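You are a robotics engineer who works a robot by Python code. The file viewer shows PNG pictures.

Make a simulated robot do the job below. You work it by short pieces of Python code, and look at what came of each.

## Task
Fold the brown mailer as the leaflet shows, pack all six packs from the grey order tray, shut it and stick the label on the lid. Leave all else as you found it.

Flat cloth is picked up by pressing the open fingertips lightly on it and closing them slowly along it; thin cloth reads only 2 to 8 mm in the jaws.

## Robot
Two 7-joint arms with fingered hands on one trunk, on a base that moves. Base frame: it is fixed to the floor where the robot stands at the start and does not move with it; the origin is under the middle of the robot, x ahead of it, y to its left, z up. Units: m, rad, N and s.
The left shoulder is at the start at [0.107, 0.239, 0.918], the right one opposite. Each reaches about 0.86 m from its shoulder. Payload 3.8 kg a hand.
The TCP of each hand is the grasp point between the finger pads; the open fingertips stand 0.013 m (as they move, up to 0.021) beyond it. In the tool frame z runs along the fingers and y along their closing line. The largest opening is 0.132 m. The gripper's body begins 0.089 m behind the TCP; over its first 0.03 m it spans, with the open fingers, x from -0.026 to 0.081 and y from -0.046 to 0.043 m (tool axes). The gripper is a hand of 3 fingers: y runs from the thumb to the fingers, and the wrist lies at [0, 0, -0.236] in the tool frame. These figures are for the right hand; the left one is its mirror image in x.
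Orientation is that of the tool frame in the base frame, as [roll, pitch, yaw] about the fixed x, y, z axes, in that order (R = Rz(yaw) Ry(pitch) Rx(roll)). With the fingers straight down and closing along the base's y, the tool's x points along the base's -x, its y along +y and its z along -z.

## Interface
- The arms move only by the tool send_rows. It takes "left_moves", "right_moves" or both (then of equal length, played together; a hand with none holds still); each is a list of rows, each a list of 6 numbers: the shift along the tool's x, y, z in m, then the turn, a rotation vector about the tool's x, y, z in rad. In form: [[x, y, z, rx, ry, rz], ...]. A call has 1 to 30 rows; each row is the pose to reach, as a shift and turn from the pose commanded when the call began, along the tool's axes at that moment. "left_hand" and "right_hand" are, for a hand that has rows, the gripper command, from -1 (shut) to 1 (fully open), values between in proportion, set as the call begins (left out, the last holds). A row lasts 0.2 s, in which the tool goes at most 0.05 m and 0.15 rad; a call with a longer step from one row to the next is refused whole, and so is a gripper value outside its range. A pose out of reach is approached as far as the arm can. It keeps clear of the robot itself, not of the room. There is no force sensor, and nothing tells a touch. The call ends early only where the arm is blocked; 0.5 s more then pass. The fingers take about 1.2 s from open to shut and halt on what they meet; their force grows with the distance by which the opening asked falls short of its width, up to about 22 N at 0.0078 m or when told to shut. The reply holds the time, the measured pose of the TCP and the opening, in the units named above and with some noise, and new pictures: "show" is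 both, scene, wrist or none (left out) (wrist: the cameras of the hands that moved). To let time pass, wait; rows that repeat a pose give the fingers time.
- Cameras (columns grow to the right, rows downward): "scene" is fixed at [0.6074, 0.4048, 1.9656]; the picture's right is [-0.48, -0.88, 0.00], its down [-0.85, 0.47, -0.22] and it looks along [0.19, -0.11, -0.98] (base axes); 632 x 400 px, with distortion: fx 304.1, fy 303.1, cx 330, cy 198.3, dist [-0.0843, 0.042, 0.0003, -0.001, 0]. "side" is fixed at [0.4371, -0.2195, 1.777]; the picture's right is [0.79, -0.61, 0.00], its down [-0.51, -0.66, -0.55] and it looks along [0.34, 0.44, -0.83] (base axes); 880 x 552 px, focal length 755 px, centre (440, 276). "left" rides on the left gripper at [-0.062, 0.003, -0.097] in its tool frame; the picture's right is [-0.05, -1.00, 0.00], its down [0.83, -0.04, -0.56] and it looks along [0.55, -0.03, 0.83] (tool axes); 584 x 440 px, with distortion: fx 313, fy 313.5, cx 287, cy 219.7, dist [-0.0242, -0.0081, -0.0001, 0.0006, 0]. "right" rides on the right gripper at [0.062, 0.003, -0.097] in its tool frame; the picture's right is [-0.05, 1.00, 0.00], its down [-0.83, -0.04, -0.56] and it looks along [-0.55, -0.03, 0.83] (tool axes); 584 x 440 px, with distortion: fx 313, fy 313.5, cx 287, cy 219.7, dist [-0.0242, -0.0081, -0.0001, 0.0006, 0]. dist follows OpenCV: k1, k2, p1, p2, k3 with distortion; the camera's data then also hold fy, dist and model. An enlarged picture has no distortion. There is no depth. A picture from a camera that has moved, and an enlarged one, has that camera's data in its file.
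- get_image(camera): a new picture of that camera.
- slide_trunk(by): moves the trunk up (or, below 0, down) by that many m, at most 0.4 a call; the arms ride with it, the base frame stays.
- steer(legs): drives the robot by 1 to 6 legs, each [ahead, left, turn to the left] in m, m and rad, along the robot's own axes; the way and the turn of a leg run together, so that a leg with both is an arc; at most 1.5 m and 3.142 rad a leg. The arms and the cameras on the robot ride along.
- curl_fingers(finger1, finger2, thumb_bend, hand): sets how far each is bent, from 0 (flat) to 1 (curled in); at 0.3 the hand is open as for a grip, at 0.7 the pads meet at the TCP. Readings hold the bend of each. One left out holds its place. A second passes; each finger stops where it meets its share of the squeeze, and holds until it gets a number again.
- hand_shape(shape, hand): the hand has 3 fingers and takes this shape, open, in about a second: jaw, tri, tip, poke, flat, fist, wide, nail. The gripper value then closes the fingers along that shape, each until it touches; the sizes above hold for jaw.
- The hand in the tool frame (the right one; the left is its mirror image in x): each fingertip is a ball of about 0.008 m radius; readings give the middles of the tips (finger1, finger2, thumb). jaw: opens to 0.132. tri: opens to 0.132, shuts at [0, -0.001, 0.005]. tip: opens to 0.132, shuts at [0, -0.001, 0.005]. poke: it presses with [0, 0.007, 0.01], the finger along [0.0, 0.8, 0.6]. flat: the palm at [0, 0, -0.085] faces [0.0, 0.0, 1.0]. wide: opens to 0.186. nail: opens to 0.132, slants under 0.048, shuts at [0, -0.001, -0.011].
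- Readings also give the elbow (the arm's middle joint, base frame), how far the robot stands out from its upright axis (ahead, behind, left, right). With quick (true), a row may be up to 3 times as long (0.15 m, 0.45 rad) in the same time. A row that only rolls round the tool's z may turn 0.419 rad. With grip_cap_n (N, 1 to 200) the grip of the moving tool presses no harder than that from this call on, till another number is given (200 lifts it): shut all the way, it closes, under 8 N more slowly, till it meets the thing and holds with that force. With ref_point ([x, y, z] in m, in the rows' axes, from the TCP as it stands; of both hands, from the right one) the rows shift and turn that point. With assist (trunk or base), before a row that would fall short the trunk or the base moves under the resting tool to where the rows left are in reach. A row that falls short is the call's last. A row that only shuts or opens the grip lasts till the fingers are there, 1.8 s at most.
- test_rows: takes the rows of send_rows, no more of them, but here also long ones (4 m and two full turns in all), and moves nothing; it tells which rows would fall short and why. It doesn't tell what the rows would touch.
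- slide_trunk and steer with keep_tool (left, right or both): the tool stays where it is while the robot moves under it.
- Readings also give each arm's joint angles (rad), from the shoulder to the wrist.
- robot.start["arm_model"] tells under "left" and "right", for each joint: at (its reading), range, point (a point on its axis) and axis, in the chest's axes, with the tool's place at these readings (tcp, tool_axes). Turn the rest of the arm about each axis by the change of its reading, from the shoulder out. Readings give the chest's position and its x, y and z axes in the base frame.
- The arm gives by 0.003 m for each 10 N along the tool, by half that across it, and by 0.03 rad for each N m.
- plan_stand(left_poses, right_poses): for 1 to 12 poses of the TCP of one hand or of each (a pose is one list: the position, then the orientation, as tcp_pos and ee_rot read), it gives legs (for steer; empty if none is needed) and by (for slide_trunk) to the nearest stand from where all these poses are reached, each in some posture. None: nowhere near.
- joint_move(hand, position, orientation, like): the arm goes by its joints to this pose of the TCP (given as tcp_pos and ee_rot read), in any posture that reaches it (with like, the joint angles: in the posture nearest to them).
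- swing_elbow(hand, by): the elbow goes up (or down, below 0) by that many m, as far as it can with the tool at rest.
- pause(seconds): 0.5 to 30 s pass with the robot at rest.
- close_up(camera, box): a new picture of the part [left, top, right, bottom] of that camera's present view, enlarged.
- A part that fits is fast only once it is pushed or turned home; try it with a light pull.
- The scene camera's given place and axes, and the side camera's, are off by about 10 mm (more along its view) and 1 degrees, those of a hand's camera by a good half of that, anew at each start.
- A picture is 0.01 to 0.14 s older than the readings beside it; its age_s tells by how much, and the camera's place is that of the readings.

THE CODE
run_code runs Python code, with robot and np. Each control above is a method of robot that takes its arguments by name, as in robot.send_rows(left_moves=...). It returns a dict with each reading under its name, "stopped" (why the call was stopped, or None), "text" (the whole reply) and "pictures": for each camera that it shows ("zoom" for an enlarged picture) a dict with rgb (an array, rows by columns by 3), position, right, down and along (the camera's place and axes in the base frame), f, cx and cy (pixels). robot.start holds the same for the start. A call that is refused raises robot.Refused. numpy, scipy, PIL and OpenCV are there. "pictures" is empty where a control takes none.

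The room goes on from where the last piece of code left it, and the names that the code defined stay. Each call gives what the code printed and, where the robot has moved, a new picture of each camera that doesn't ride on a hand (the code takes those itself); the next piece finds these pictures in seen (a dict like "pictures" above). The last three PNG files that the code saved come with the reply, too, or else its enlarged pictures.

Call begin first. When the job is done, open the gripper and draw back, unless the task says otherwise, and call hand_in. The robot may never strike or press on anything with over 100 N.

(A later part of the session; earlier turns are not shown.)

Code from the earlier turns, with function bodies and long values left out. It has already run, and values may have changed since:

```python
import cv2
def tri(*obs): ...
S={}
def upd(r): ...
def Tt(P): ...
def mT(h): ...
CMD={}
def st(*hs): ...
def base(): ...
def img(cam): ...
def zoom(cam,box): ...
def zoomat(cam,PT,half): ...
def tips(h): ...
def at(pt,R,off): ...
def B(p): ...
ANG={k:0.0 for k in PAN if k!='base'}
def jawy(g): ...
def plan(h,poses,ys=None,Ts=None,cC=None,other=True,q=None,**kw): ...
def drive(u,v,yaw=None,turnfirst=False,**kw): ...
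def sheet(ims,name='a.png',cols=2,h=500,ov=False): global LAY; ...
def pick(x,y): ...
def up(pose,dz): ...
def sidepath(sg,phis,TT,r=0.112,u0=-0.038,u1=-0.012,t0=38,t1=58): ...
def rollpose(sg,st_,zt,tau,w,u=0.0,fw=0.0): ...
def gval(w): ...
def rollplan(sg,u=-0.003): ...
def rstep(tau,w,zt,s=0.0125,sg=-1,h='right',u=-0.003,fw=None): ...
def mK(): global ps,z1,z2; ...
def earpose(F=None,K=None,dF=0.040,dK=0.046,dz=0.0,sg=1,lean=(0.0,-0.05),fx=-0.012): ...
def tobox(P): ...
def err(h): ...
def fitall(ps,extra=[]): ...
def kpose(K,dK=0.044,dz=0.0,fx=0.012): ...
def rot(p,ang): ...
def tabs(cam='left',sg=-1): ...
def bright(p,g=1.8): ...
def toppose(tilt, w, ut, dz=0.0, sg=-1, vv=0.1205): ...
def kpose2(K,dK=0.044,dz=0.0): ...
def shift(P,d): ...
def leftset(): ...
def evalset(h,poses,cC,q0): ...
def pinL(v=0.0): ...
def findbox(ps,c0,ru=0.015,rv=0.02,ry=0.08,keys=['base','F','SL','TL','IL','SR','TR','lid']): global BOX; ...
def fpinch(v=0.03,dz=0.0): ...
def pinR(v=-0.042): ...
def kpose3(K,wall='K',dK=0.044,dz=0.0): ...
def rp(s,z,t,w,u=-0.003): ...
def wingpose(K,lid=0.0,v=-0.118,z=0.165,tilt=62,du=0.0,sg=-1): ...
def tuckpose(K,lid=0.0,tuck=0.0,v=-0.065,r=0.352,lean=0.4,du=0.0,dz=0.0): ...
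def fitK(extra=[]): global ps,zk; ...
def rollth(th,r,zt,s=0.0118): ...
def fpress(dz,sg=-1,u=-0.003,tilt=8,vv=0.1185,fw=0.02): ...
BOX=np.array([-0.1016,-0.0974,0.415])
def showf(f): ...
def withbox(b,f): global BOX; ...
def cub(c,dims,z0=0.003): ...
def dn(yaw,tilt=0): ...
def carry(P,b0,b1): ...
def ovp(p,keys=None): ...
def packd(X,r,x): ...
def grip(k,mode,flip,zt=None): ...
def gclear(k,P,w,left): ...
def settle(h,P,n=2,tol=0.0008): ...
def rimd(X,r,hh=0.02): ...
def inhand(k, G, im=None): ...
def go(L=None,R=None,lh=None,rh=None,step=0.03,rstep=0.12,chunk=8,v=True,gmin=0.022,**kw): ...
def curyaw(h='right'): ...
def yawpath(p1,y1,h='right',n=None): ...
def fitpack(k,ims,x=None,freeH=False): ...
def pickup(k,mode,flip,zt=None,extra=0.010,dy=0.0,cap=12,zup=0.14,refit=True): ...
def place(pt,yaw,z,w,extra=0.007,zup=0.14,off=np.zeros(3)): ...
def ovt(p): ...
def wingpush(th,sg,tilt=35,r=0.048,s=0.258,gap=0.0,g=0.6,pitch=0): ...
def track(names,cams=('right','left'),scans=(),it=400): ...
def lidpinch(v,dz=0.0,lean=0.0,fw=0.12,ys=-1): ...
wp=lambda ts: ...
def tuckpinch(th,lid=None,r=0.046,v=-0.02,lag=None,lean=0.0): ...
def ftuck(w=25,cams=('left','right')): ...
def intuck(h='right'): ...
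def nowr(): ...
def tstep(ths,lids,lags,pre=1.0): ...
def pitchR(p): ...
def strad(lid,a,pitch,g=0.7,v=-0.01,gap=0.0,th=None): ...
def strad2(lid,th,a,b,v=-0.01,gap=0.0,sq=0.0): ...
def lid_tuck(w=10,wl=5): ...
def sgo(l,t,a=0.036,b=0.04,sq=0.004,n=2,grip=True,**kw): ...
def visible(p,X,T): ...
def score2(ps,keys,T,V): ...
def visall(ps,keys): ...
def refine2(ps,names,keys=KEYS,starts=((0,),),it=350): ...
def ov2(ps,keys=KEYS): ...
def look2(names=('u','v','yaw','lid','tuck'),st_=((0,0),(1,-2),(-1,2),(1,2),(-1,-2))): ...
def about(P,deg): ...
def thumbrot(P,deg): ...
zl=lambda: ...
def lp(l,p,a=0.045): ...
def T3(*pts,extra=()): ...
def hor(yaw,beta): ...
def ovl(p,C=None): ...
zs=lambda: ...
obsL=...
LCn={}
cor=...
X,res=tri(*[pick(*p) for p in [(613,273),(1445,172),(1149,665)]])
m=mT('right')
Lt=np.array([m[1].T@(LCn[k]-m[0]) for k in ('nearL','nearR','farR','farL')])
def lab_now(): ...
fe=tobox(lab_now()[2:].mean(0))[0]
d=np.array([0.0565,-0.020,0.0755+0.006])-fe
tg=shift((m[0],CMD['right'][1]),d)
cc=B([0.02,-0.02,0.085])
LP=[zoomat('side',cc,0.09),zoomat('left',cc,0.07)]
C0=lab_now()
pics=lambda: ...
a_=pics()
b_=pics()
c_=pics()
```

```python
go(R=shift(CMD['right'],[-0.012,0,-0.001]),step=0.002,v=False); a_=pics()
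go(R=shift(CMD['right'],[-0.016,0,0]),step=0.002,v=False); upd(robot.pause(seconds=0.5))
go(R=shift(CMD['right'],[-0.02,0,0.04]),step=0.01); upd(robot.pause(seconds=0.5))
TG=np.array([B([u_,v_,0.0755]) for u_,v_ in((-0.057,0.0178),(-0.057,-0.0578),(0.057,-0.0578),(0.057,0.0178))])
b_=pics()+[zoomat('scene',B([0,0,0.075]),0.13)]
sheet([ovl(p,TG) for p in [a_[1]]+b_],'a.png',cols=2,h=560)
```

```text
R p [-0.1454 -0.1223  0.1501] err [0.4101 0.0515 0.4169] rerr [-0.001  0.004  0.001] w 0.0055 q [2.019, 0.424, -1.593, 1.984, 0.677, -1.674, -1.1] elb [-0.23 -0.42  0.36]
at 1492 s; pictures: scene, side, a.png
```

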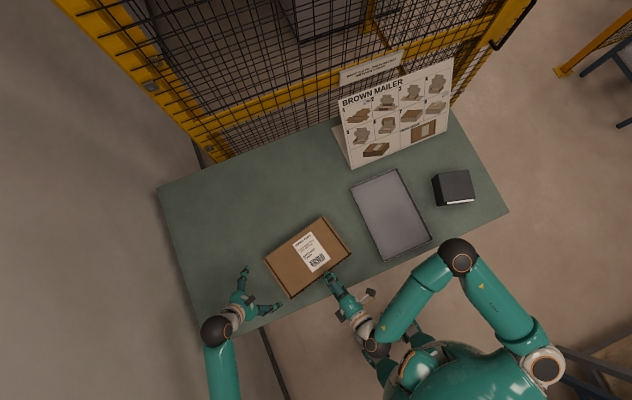

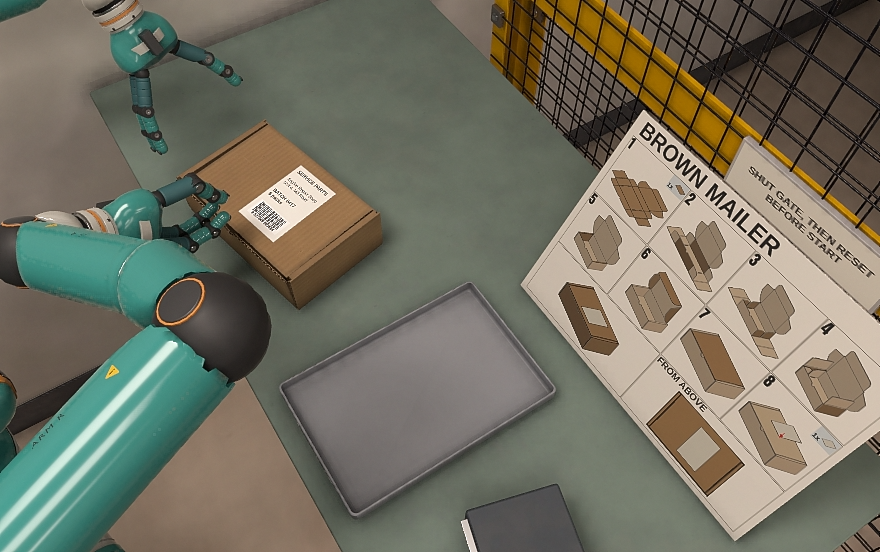

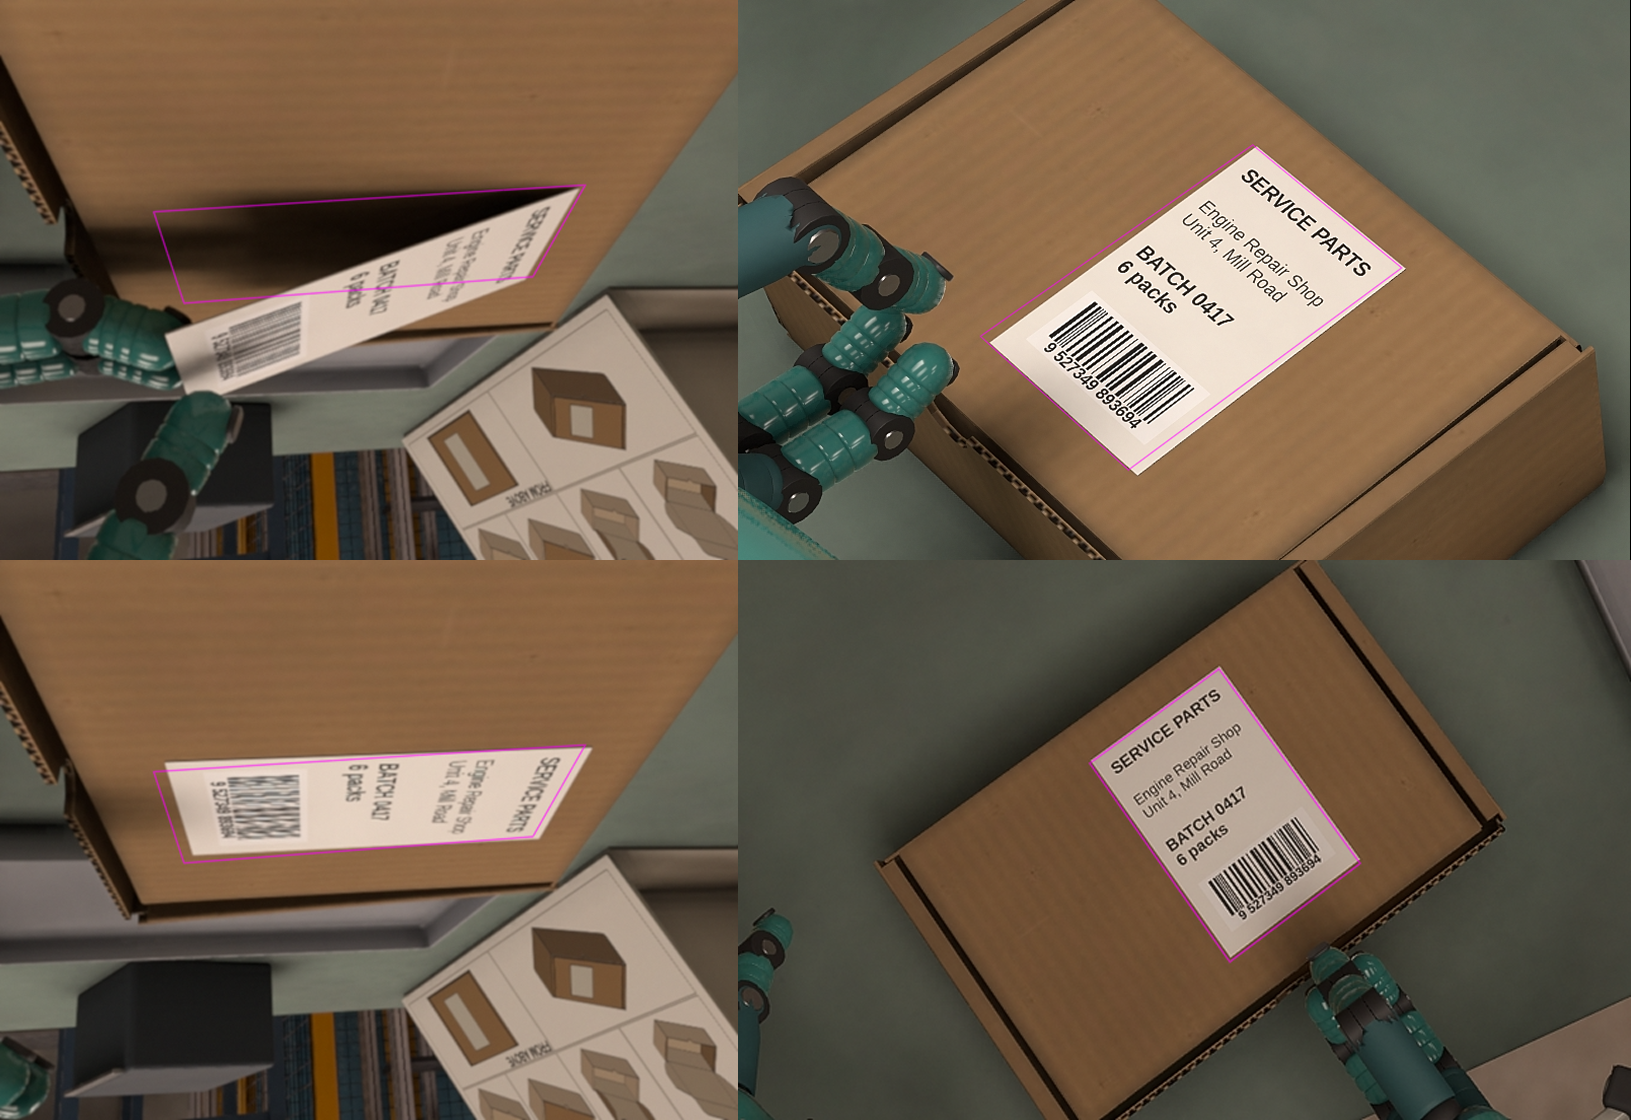

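```python
gp=-0.85
def lpress(u,v,dz,p=15):
    top=0.0755-(0.0785-u)*0.02
    return at(B([u,v,top+0.008+dz]),pitchR(p),[0,jawy(gp)[0],0.005])
ANG['lid']=91
way=[(B([-0.06,-0.02,0.16]),pitchR(40)),lpress(0.035,-0.02,0.04)]
q=plan('right',way+[lpress(0.04,0.0,0),lpress(-0.04,-0.04,0)],ys=jawy(gp),th=0.012)
go(R=way,rh=gp,step=0.02,rstep=0.1,v=False)
def dopress(u,v,depth,dwell=1.5):
    go(R=lpress(u,v,0.012),step=0.012,v=False); settle('right',lpress(u,v,0.012),n=1); c=CMD['right']
    go(R=up(c,-0.012-depth),step=0.003,v=False); upd(robot.pause(seconds=dwell))
    print((u,v),'err z %.1f'%((mT('right')[0]-CMD['right'][0])[2]*1000),'tips',np.round(tobox(tips('right'))[:2].mean(0),4),'bend',S['right_bend']); im=zoomat('left',B([0,-0.02,0.075]),0.1)
    go(R=c,step=0.004,v=False); return im
i1=dopress(0.035,-0.02,0.0045); i2=dopress(0.0,-0.02,0.006)
sheet([ovl(i1,TG),ovl(i2,TG),ovl(zoomat('left',B([0,-0.02,0.075]),0.1),TG)],'a.png',cols=3,h=460)
```

```text
0 [-0.11  -0.116  0.16 ] q [ 2.   0.5 -1.4  1.7  1.1 -1.5 -1.5]  el [-0.22 -0.44  0.36] {}
1 [-0.006 -0.092  0.131] q [ 2.   0.1 -1.2  0.4  1.4 -1.5 -2.4]  el [-0.27 -0.33  0.33] {}
2 [-0.006 -0.072  0.091] q [ 2.  -0.1 -1.2  0.2  1.4 -1.4 -2.5] E0.006 el [-0.29 -0.29  0.31] {'ttip>K': 11, 'ftip>lid': 0, 'fD>lid': 5, 'ttip>lid': 8}
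3 [-0.075 -0.128  0.089] q [ 2.  -0.1 -1.2  0.   1.4 -1.5 -2.6] E0.063 el [-0.31 -0.27  0.31] {'ftip>lid': 0, 'fD>lid': 5, 'ttip>lid': 8}
(0.035, -0.02) err z 3.4 tips [ 0.0374 -0.0198  0.0831] bend [0.67, 0.67, 0.68]
(0.0, -0.02) err z 6.7 tips [ 0.0012 -0.0181  0.0815] bend [0.67, 0.67, 0.67]
at 1507 s; pictures: scene, side, a.png
```

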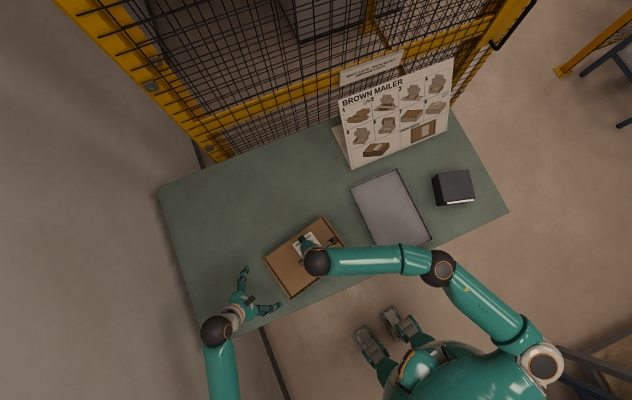

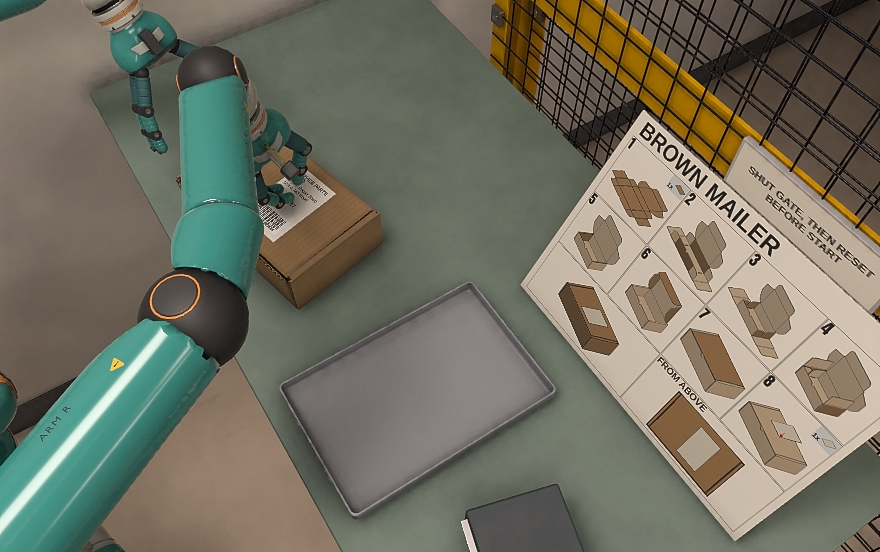

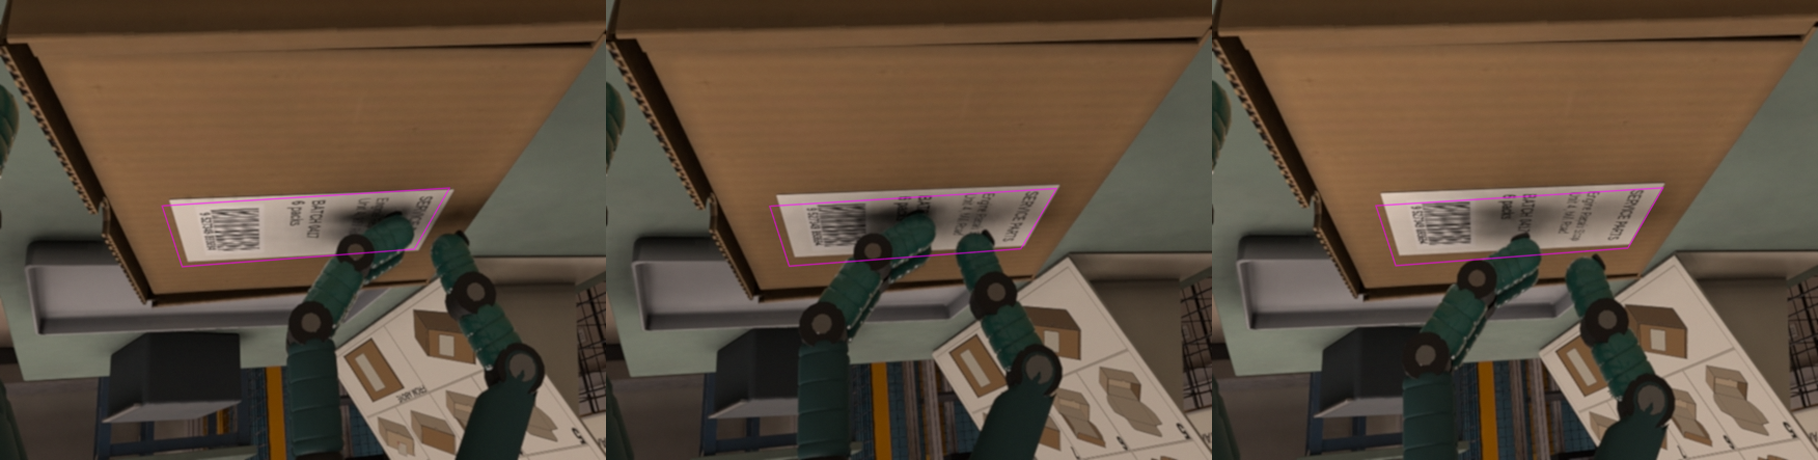

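```python
import inspect
st()
print(BOX, TG)
```

```text
L p [-0.0958  0.0808  0.1211] err [-1.2166 -1.2823  1.1   ] rerr [ 0.002 -0.     0.001] w 0.1316 q [1.363, 1.19, -0.831, 1.374, 1.801, -1.408, -2.604] elb [-0.44  0.23  0.27]
R p [-0.0404 -0.0997  0.1   ] err [ 0.7523  0.0058 -0.9515] rerr [-0.003  0.003  0.002] w 0.0099 q [1.932, 0.26, -1.34, 0.871, 1.468, -1.436, -2.155] elb [-0.23 -0.38  0.32]
[-0.0559 -0.083   0.2214] [[-0.1154 -0.0781  0.0755]
 [-0.0988 -0.1519  0.0755]
 [ 0.0124 -0.1268  0.0755]
 [-0.0042 -0.0531  0.0755]]
at 1507 s; pictures: none, as the robot has not moved
```

```python
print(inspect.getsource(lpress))
ims=[]
for (u,v) in [(-0.035,-0.02),(-0.04,0.0),(-0.04,-0.04)]:
    ims.append(dopress(u,v,0.005))
print(type(ims[0]))
```

```text
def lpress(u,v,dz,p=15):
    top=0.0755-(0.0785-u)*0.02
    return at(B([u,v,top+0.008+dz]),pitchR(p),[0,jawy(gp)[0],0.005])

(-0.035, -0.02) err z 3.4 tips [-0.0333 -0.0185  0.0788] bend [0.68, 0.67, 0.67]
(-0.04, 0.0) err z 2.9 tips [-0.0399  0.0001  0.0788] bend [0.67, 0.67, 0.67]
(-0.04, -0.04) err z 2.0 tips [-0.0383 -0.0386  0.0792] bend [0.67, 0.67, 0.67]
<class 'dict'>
at 1525 s; pictures: scene, side, 2290_zoom.png, 2297_zoom.png, 2304_zoom.png
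```

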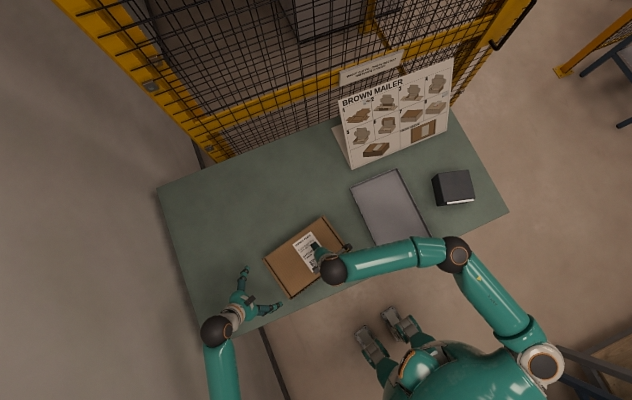

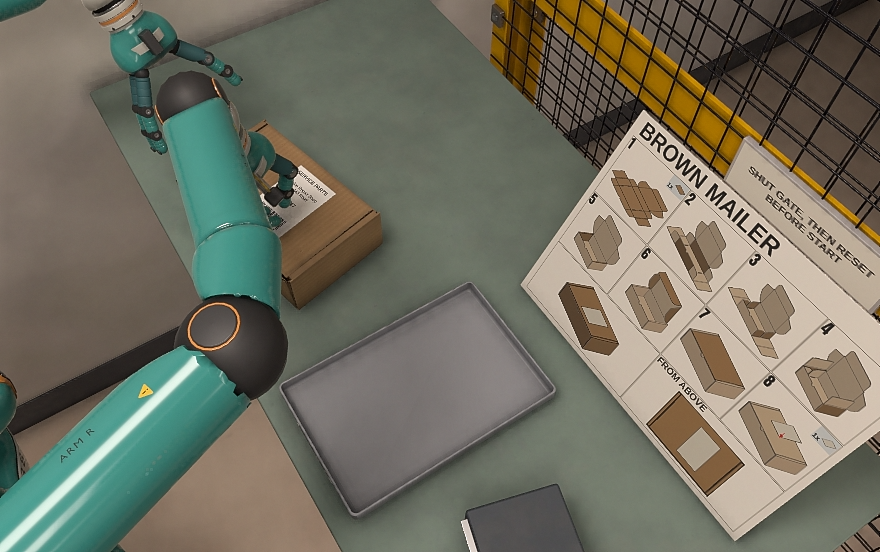

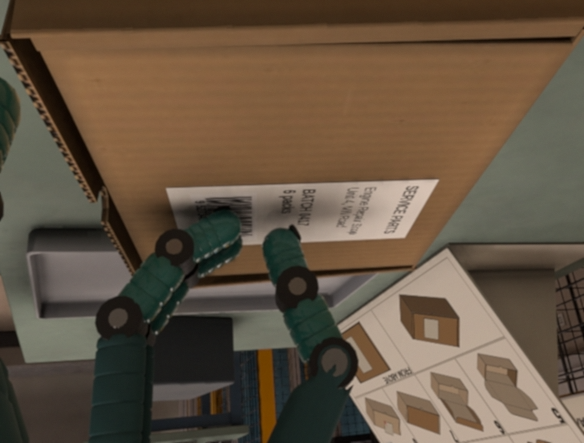

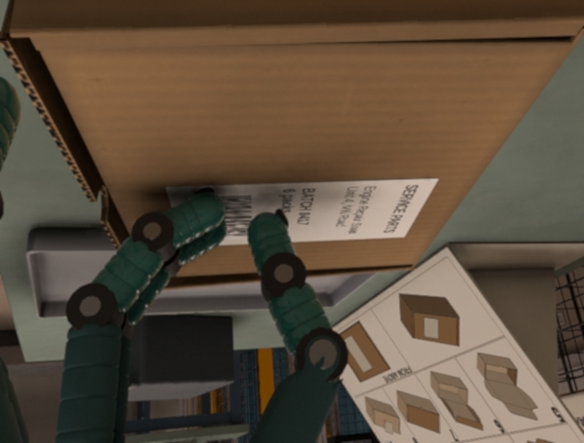

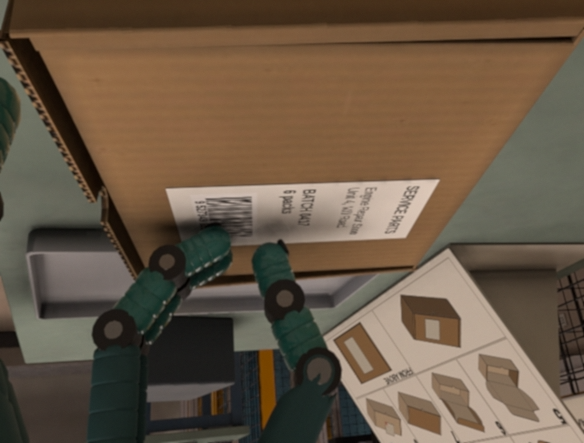

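```python
for (u,v) in [(0.0,-0.04),(0.04,-0.04),(0.0,0.0),(0.03,-0.003)]:
    try:
        dopress(u,v,0.005)
    except Exception as e:
        print('ERR',(u,v),e); break
st()
```

```text
(0.0, -0.04) err z 4.0 tips [ 0.0006 -0.0384  0.0807] bend [0.67, 0.67, 0.67]
(0.04, -0.04) err z 4.0 tips [ 0.0379 -0.0409  0.0821] bend [0.67, 0.67, 0.67]
(0.0, 0.0) err z 4.1 tips [0.0012 0.0017 0.0816] bend [0.67, 0.67, 0.67]
(0.03, -0.003) err z 3.8 tips [ 0.0339 -0.0033  0.0824] bend [0.67, 0.67, 0.67]
L p [-0.0958  0.0829  0.1193] err [-1.1998  0.8271 -0.7   ] rerr [ 0.002 -0.002  0.001] w 0.1316 q [1.365, 1.192, -0.829, 1.375, 1.801, -1.41, -2.602] elb [-0.44  0.23  0.27]
R p [-0.0138 -0.0756  0.1045] err [-0.182   0.6109  1.5085] rerr [-0.002 -0.     0.   ] w 0.009 q [2.018, -0.035, -1.405, 0.23, 1.597, -1.4, -2.492] elb [-0.29 -0.29  0.31]
at 1550 s; pictures: scene, side, 2318_zoom.png, 2325_zoom.png, 2332_zoom.png
```

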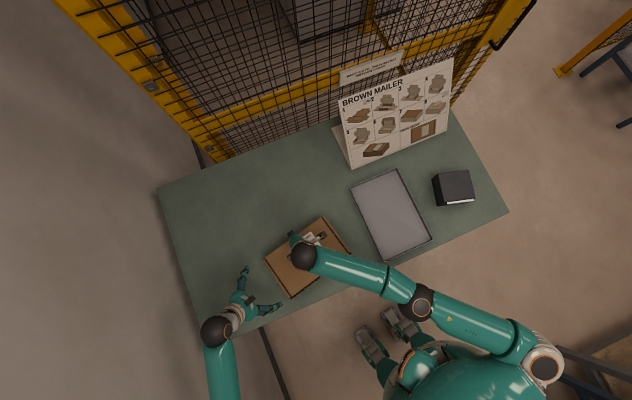

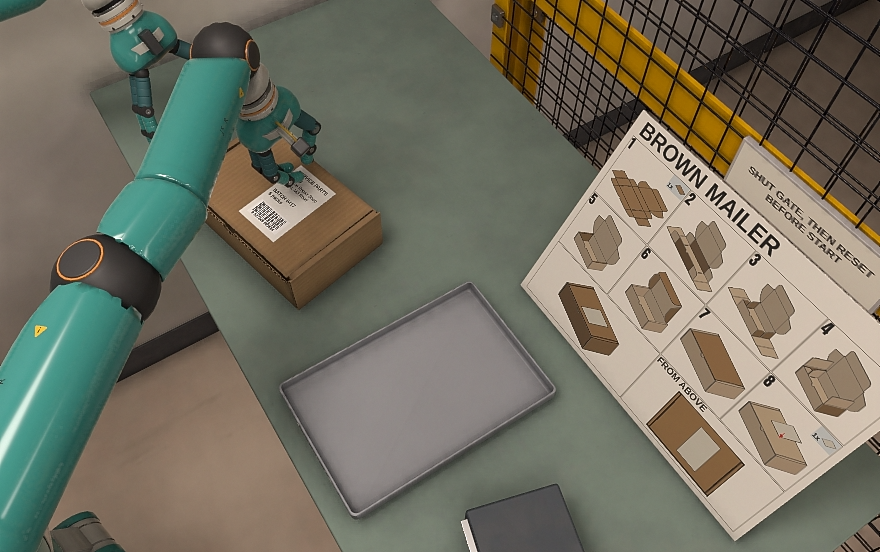

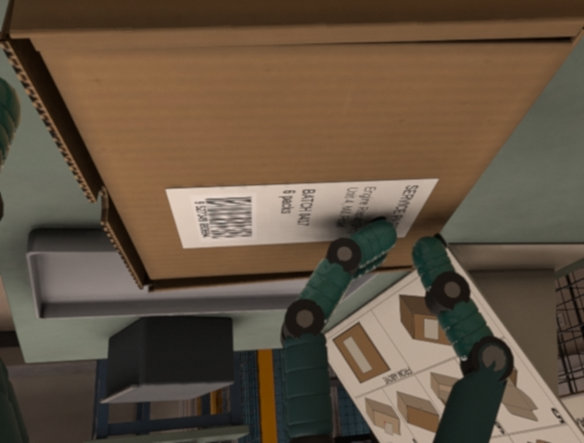

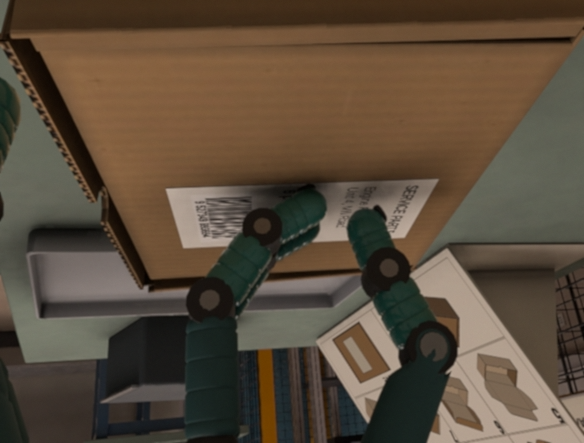

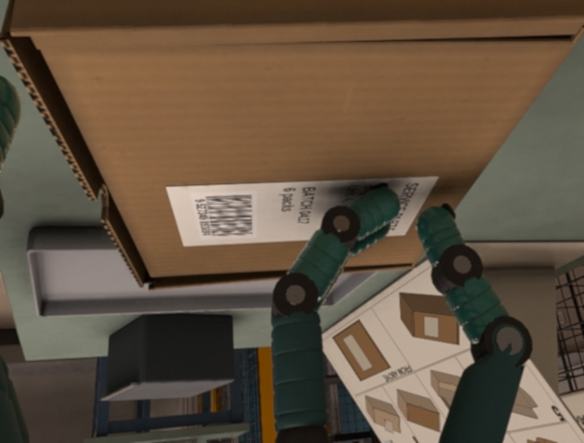

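```python
go(R=lpress(0,-0.02,0.012),step=0.012,v=False); settle('right',lpress(0,-0.02,0.012),n=1); c=CMD['right']
p0=img('left')
go(R=up(c,-0.012-0.0025),step=0.003,v=False); upd(robot.pause(seconds=0.6))
print('err z',(mT('right')[0]-CMD['right'][0])*1000, np.round(tobox(tips('right'))[:2].mean(0),4))
dv=B([0,-0.007,0])-B([0,0,0])
c2=CMD['right']
go(R=up(c2,dv),step=0.001,v=False); upd(robot.pause(seconds=0.6))
print('err z',(mT('right')[0]-CMD['right'][0])*1000, np.round(tobox(tips('right'))[:2].mean(0),4))
go(R=up(CMD['right'],0.0145),step=0.004,v=False)
go(R=c,step=0.004,v=False)
p1=img('left')
from PIL import Image
a=p0['rgb'].astype(int); b=p1['rgb'].astype(int)
d=np.clip(128+2*(a-b),0,255).astype(np.uint8)
Image.fromarray(np.hstack([p0['rgb'],p1['rgb'],d])).save('drag.png')
```

```text
err z [ 0.0051 -1.555   1.7685] [ 0.0004 -0.0213  0.0793]
err z [0.8775 0.6661 2.7685] [ 0.0001 -0.0255  0.0803]
at 1558 s; pictures: scene, side, drag.png
```

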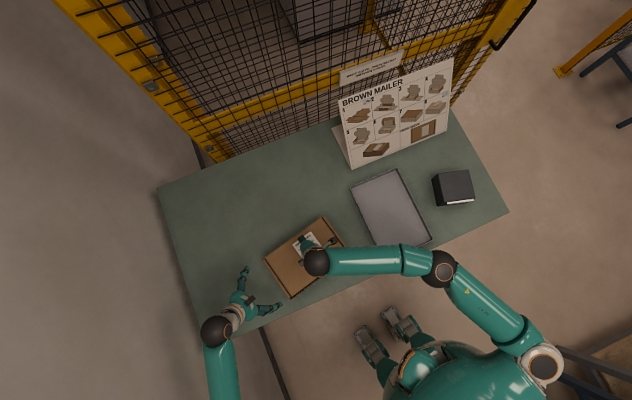

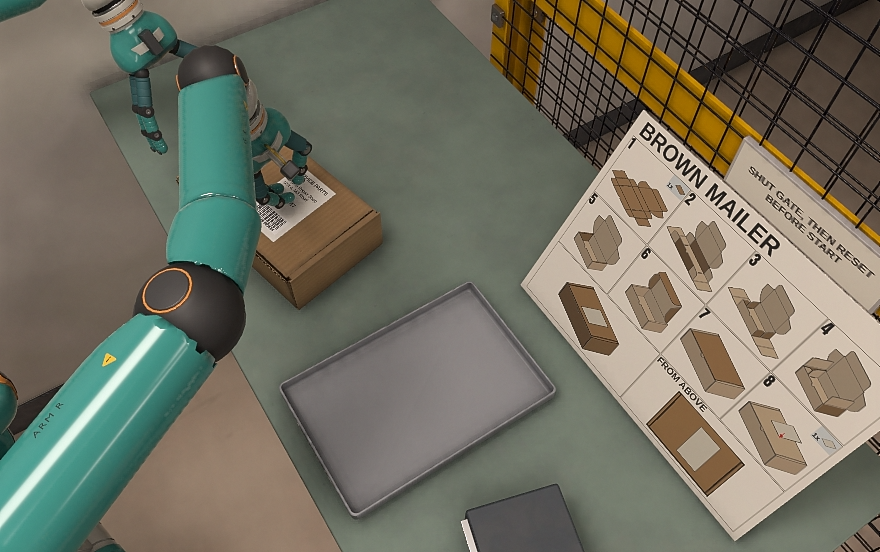

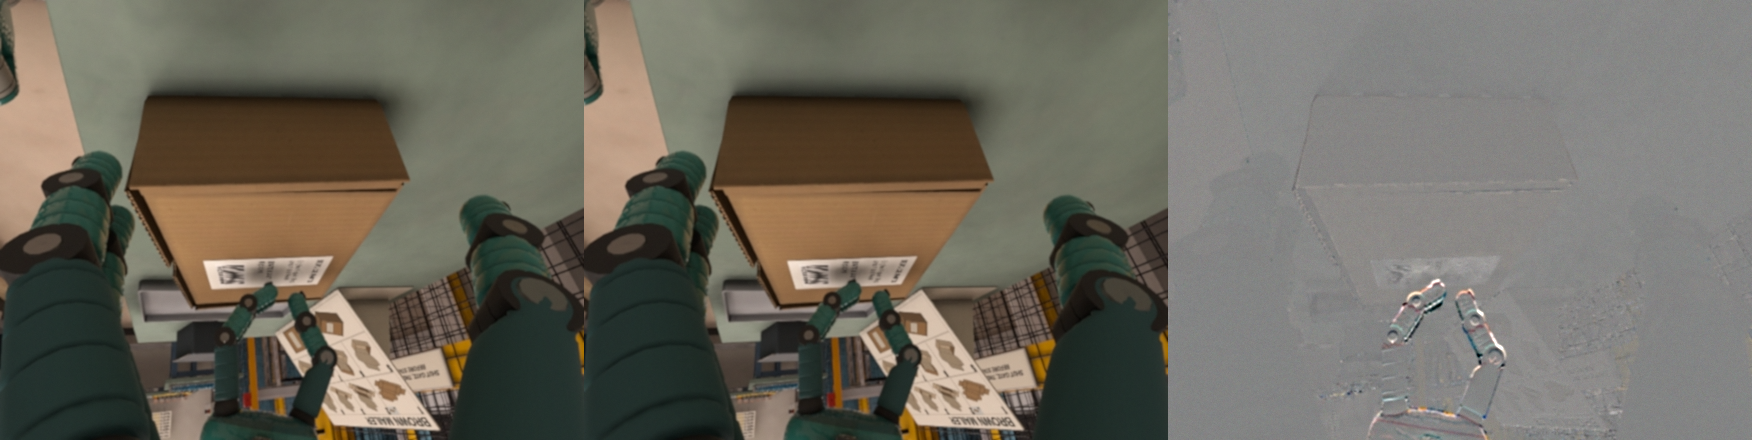

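```python
go(R=up(CMD['right'],0.05),step=0.012,v=False)
c=CMD['right']
go(R=up(c,[-0.05,-0.04,0.06]),step=0.02,rh=1.0)
upd(robot.pause(seconds=1.0))
p=img('right')
Image.fromarray(ovl(p,TG)).save('r_top.png')
st()
```

```text
R p [-0.0901 -0.1399  0.2099] err [ 0.8833 -0.2696 -0.3315] rerr [-0.002  0.004  0.001] w 0.1315 q [2.1, 0.501, -1.318, 1.232, 1.627, -1.58, -1.991] elb [-0.23 -0.44  0.4 ]
L p [-0.0956  0.0832  0.1184] err [-1.0266  1.1433 -1.6   ] rerr [ 0.003  0.002 -0.001] w 0.1316 q [1.367, 1.194, -0.829, 1.377, 1.803, -1.41, -2.601] elb [-0.44  0.22  0.28]
R p [-0.0898 -0.1399  0.2103] err [ 1.1908 -0.3432  0.0685] rerr [-0.002  0.004  0.001] w 0.1315 q [2.1, 0.499, -1.318, 1.227, 1.627, -1.58, -1.995] elb [-0.23 -0.44  0.4 ]
at 1561 s; pictures: scene, side, r_top.png
```

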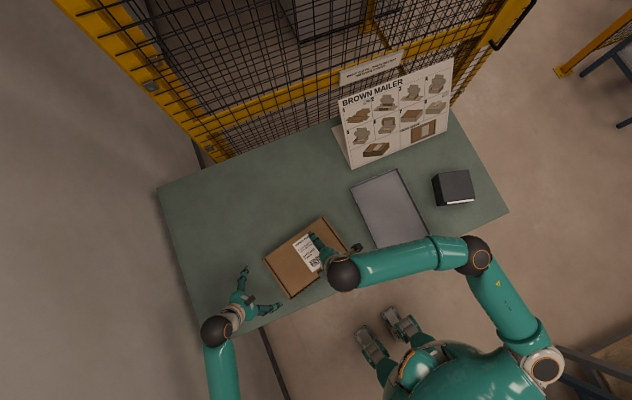

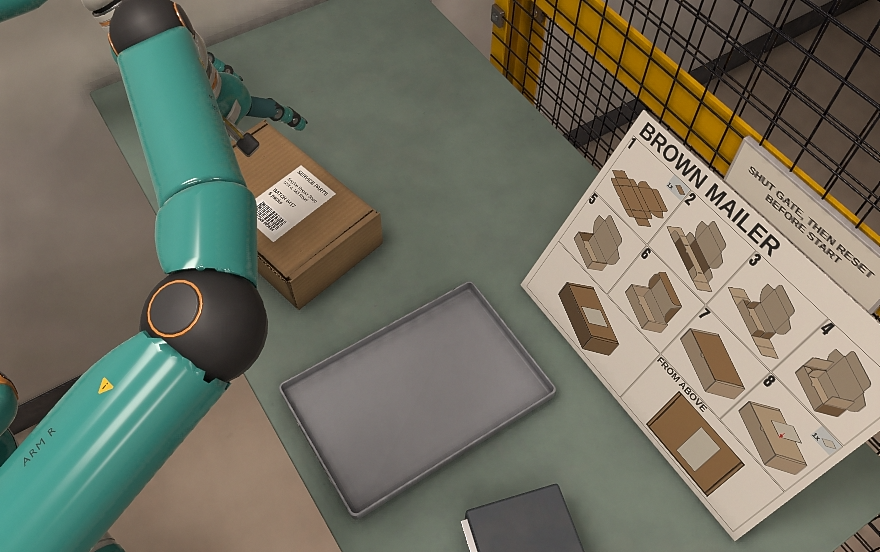

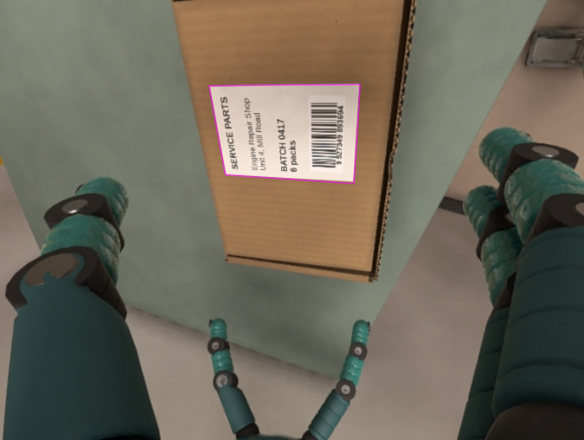

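```python
print('start base in T',Tt(np.array([0,0,0.0])), 'now', base())
cl=CMD['left']; cr=CMD['right']
go(L=up(cl,[-0.01,0.0,0.11]),step=0.015)
cl=CMD['left']
go(R=up(cr,[-0.07,-0.17,0.04]),step=0.02)
st()
```

```text
start base in T [-0.6907 -0.5862 -0.882 ] now [-0.6189 -0.2861  0.182 ]
L p [-0.1053  0.0798  0.2283] err [-0.7716 -2.2161 -1.7   ] rerr [ 0.001 -0.     0.   ] w 0.1316 q [1.567, 1.223, -0.798, 1.323, 1.864, -1.609, -2.536] elb [-0.44  0.22  0.33]
R p [-0.1598 -0.3098  0.2508] err [ 1.1822 -0.1686  0.5685] rerr [0.    0.002 0.001] w 0.1315 q [2.046, 1.052, -1.199, 1.911, 1.766, -1.653, -1.841] elb [-0.25 -0.61  0.42]
L p [-0.1051  0.0803  0.2283] err [-0.5075 -1.7916 -1.7   ] rerr [-0.002 -0.002  0.002] w 0.1316 q [1.555, 1.215, -0.803, 1.314, 1.862, -1.604, -2.545] elb [-0.43  0.22  0.33]
R p [-0.1598 -0.3098  0.2508] err [ 1.1822 -0.1686  0.5685] rerr [0.    0.002 0.001] w 0.1315 q [2.046, 1.052, -1.199, 1.911, 1.766, -1.653, -1.841] elb [-0.25 -0.61  0.42]
at 1567 s; pictures: scene, side
```

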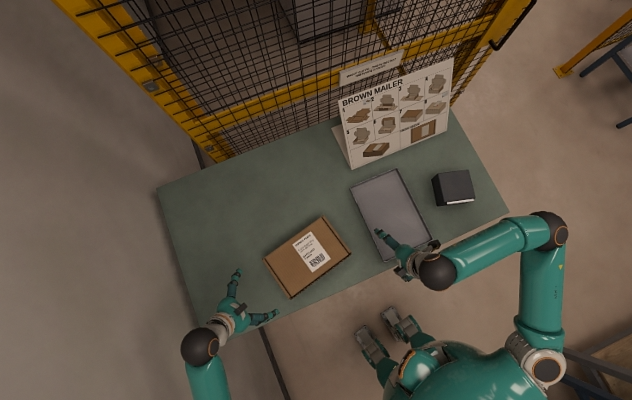

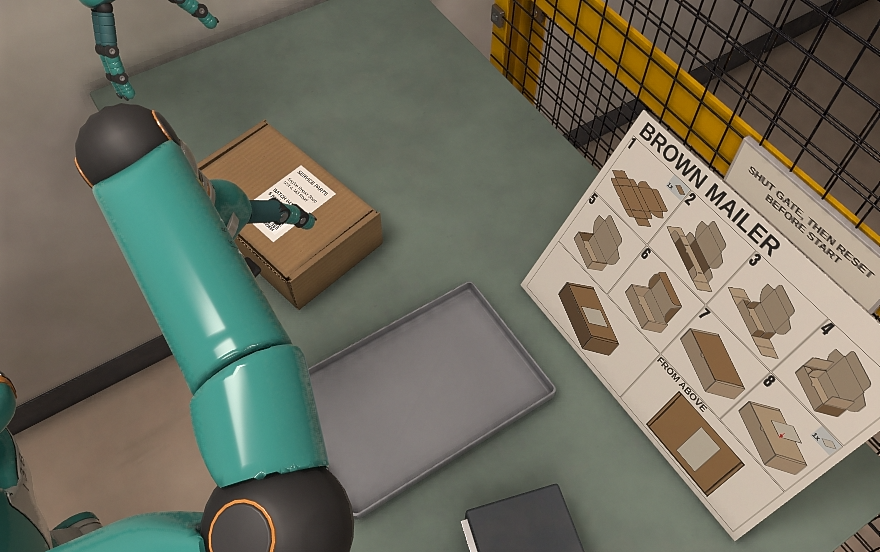

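```python
go(R=up(CMD['right'],[-0.04,-0.10,0.0]),step=0.02,v=False)
drive(-0.70,-0.30,0.182)
upd(robot.pause(seconds=30))
st()
ps=img('side'); pc=img('scene')
s0=robot.start['pictures']
print(s0.keys())
Image.fromarray(np.hstack([s0['scene']['rgb'],pc['rgb']])).save('cmp_scene.png')
Image.fromarray(np.hstack([s0['side']['rgb'],ps['rgb']])).save('cmp_side.png')
z1=zoomat('side',B([0,0,0.04]),0.13); z2=zoomat('scene',B([0,0,0.04]),0.15)
h=min(z1['rgb'].shape[0],z2['rgb'].shape[0])
r2=cv2.resize(z2['rgb'],(int(z2['rgb'].shape[1]*z1['rgb'].shape[0]/z2['rgb'].shape[0]),z1['rgb'].shape[0]))
Image.fromarray(np.hstack([z1['rgb'],r2])).save('final_box.png')
```

```text
stopped None base [-0.7011 -0.3034  0.185 ] [0.661, 0.28, 0.534, 0.536]
L p [-0.1859  0.0656  0.2295] err [0. 0. 0.] rerr [ 0.  0. -0.] w 0.1316 q [1.567, 1.222, -0.798, 1.321, 1.864, -1.609, -2.539] elb [-0.52  0.2   0.33]
R p [-0.2798 -0.4226  0.2514] err [0. 0. 0.] rerr [-0.  0.  0.] w 0.1315 q [2.026, 1.405, -1.138, 2.182, 1.885, -1.648, -1.906] elb [-0.39 -0.73  0.42]
L p [-0.1861  0.0656  0.2297] err [-0.1992 -0.0174  0.2   ] rerr [ 0.  0. -0.] w 0.1316 q [1.567, 1.222, -0.798, 1.321, 1.864, -1.609, -2.539] elb [-0.52  0.2   0.33]
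R p [-0.28   -0.4226  0.2515] err [-0.1992 -0.0174  0.1   ] rerr [-0.  0.  0.] w 0.1315 q [2.026, 1.405, -1.138, 2.182, 1.885, -1.648, -1.906] elb [-0.39 -0.73  0.42]
dict_keys(['scene', 'right', 'left', 'side'])
at 1600 s; pictures: scene, side, cmp_scene.png, cmp_side.png, final_box.png
```

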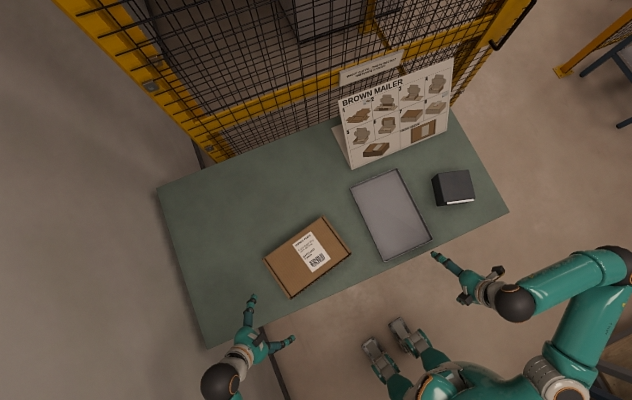

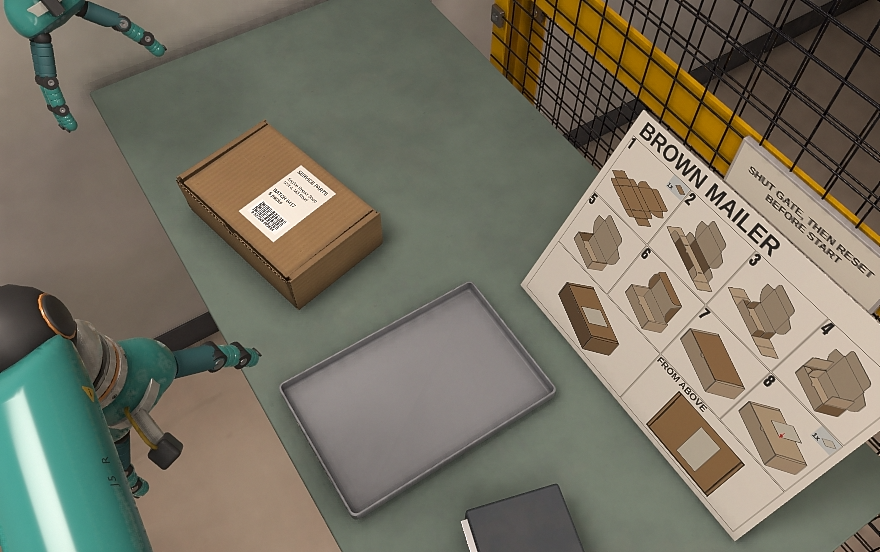

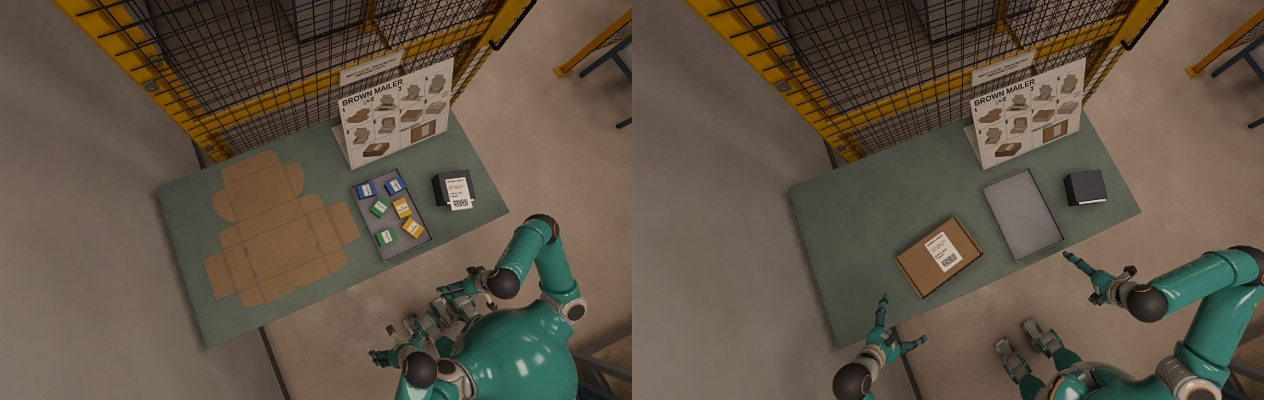

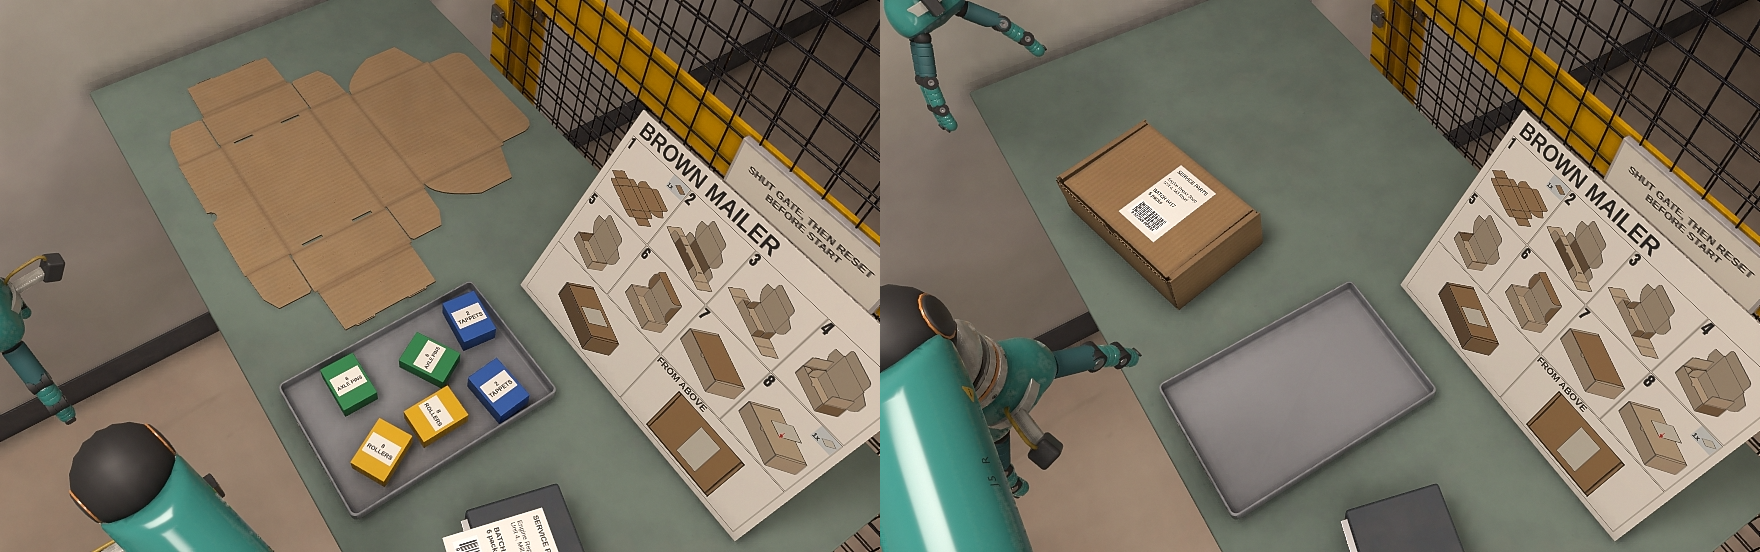

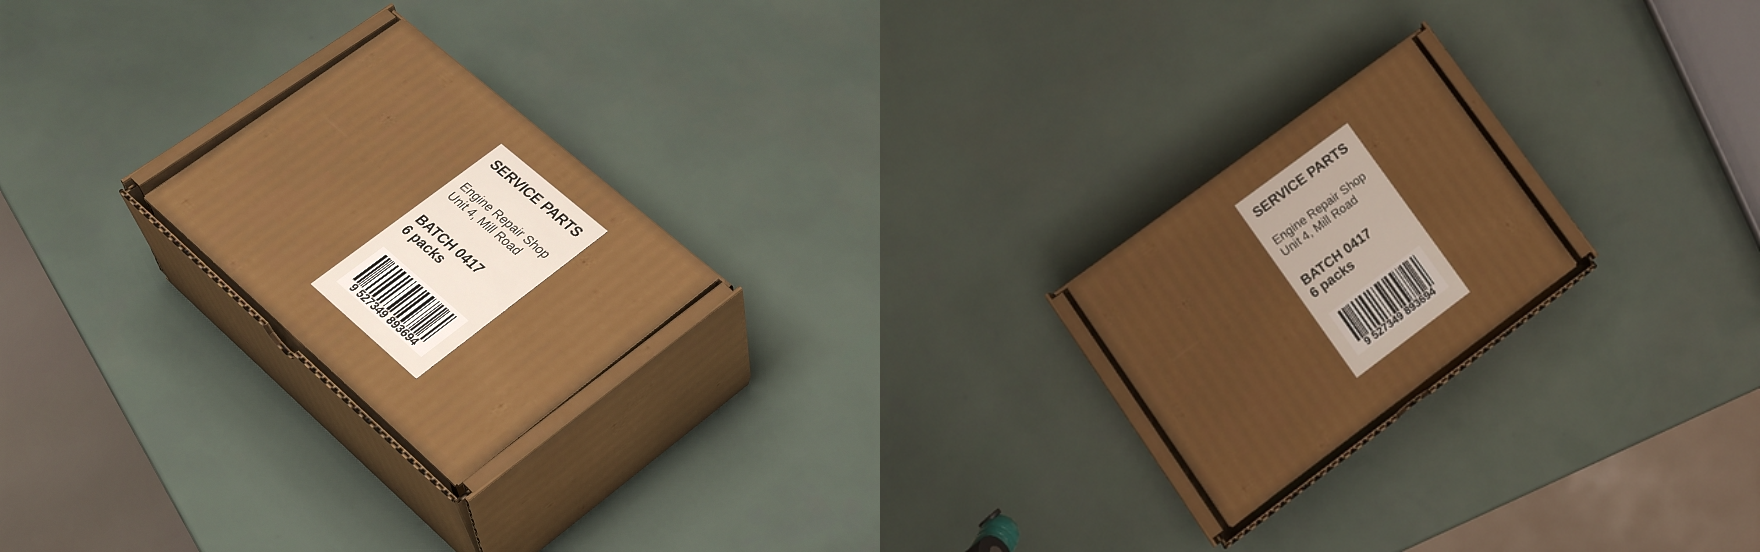

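```python
za=zoom('side',[630,315,870,505]); zb=zoom('side',[535,255,700,370]); zc=zoom('side',[165,110,395,315])
Image.fromarray(za['rgb']).save('a.png'); Image.fromarray(zb['rgb']).save('b.png'); Image.fromarray(zc['rgb']).save('c.png')
```

```text
at 1600 s; pictures: a.png, b.png, c.png
```

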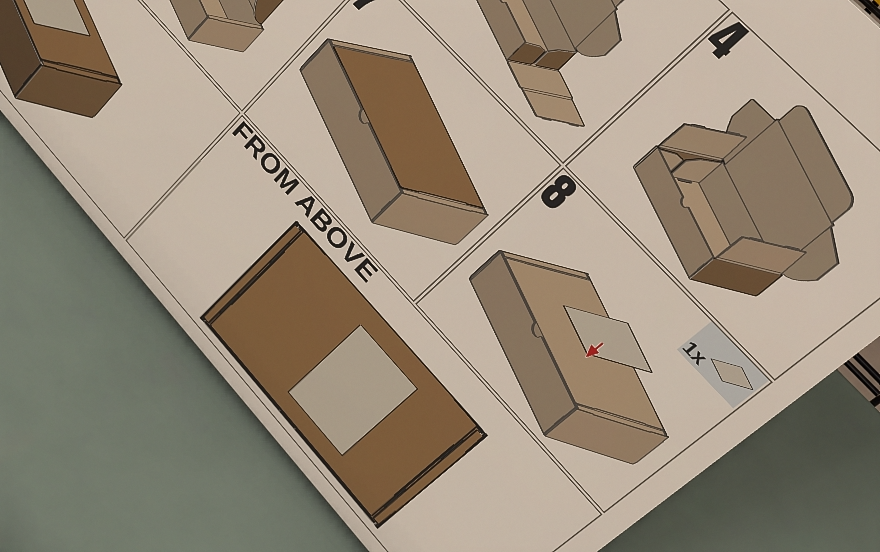

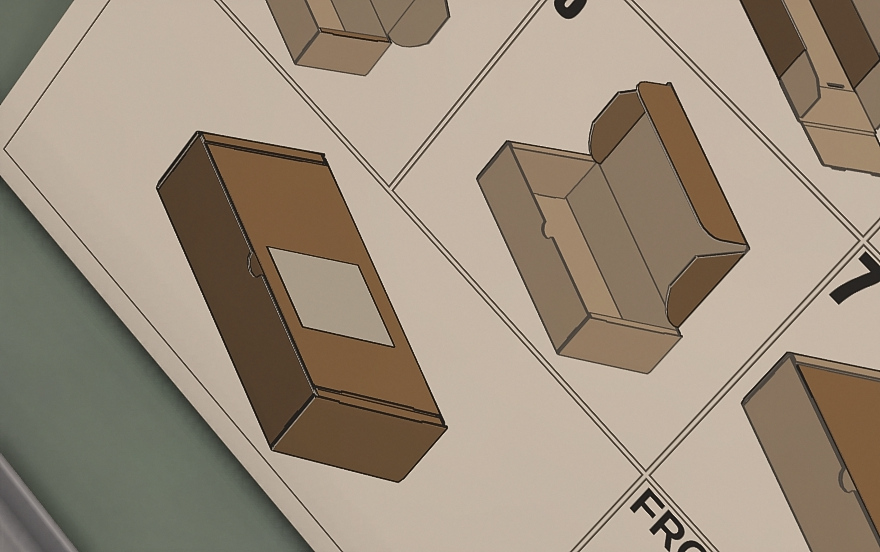

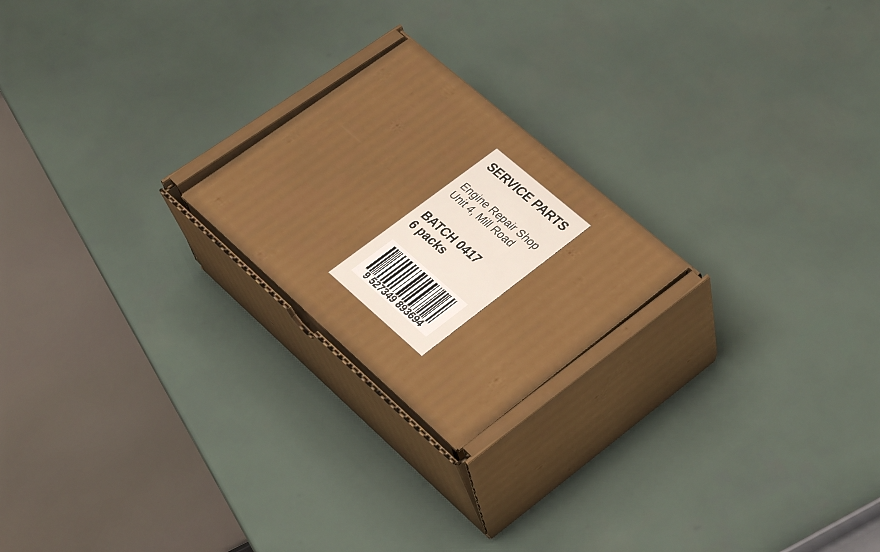

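Request:
hand_in()

```text
Handed in.
```

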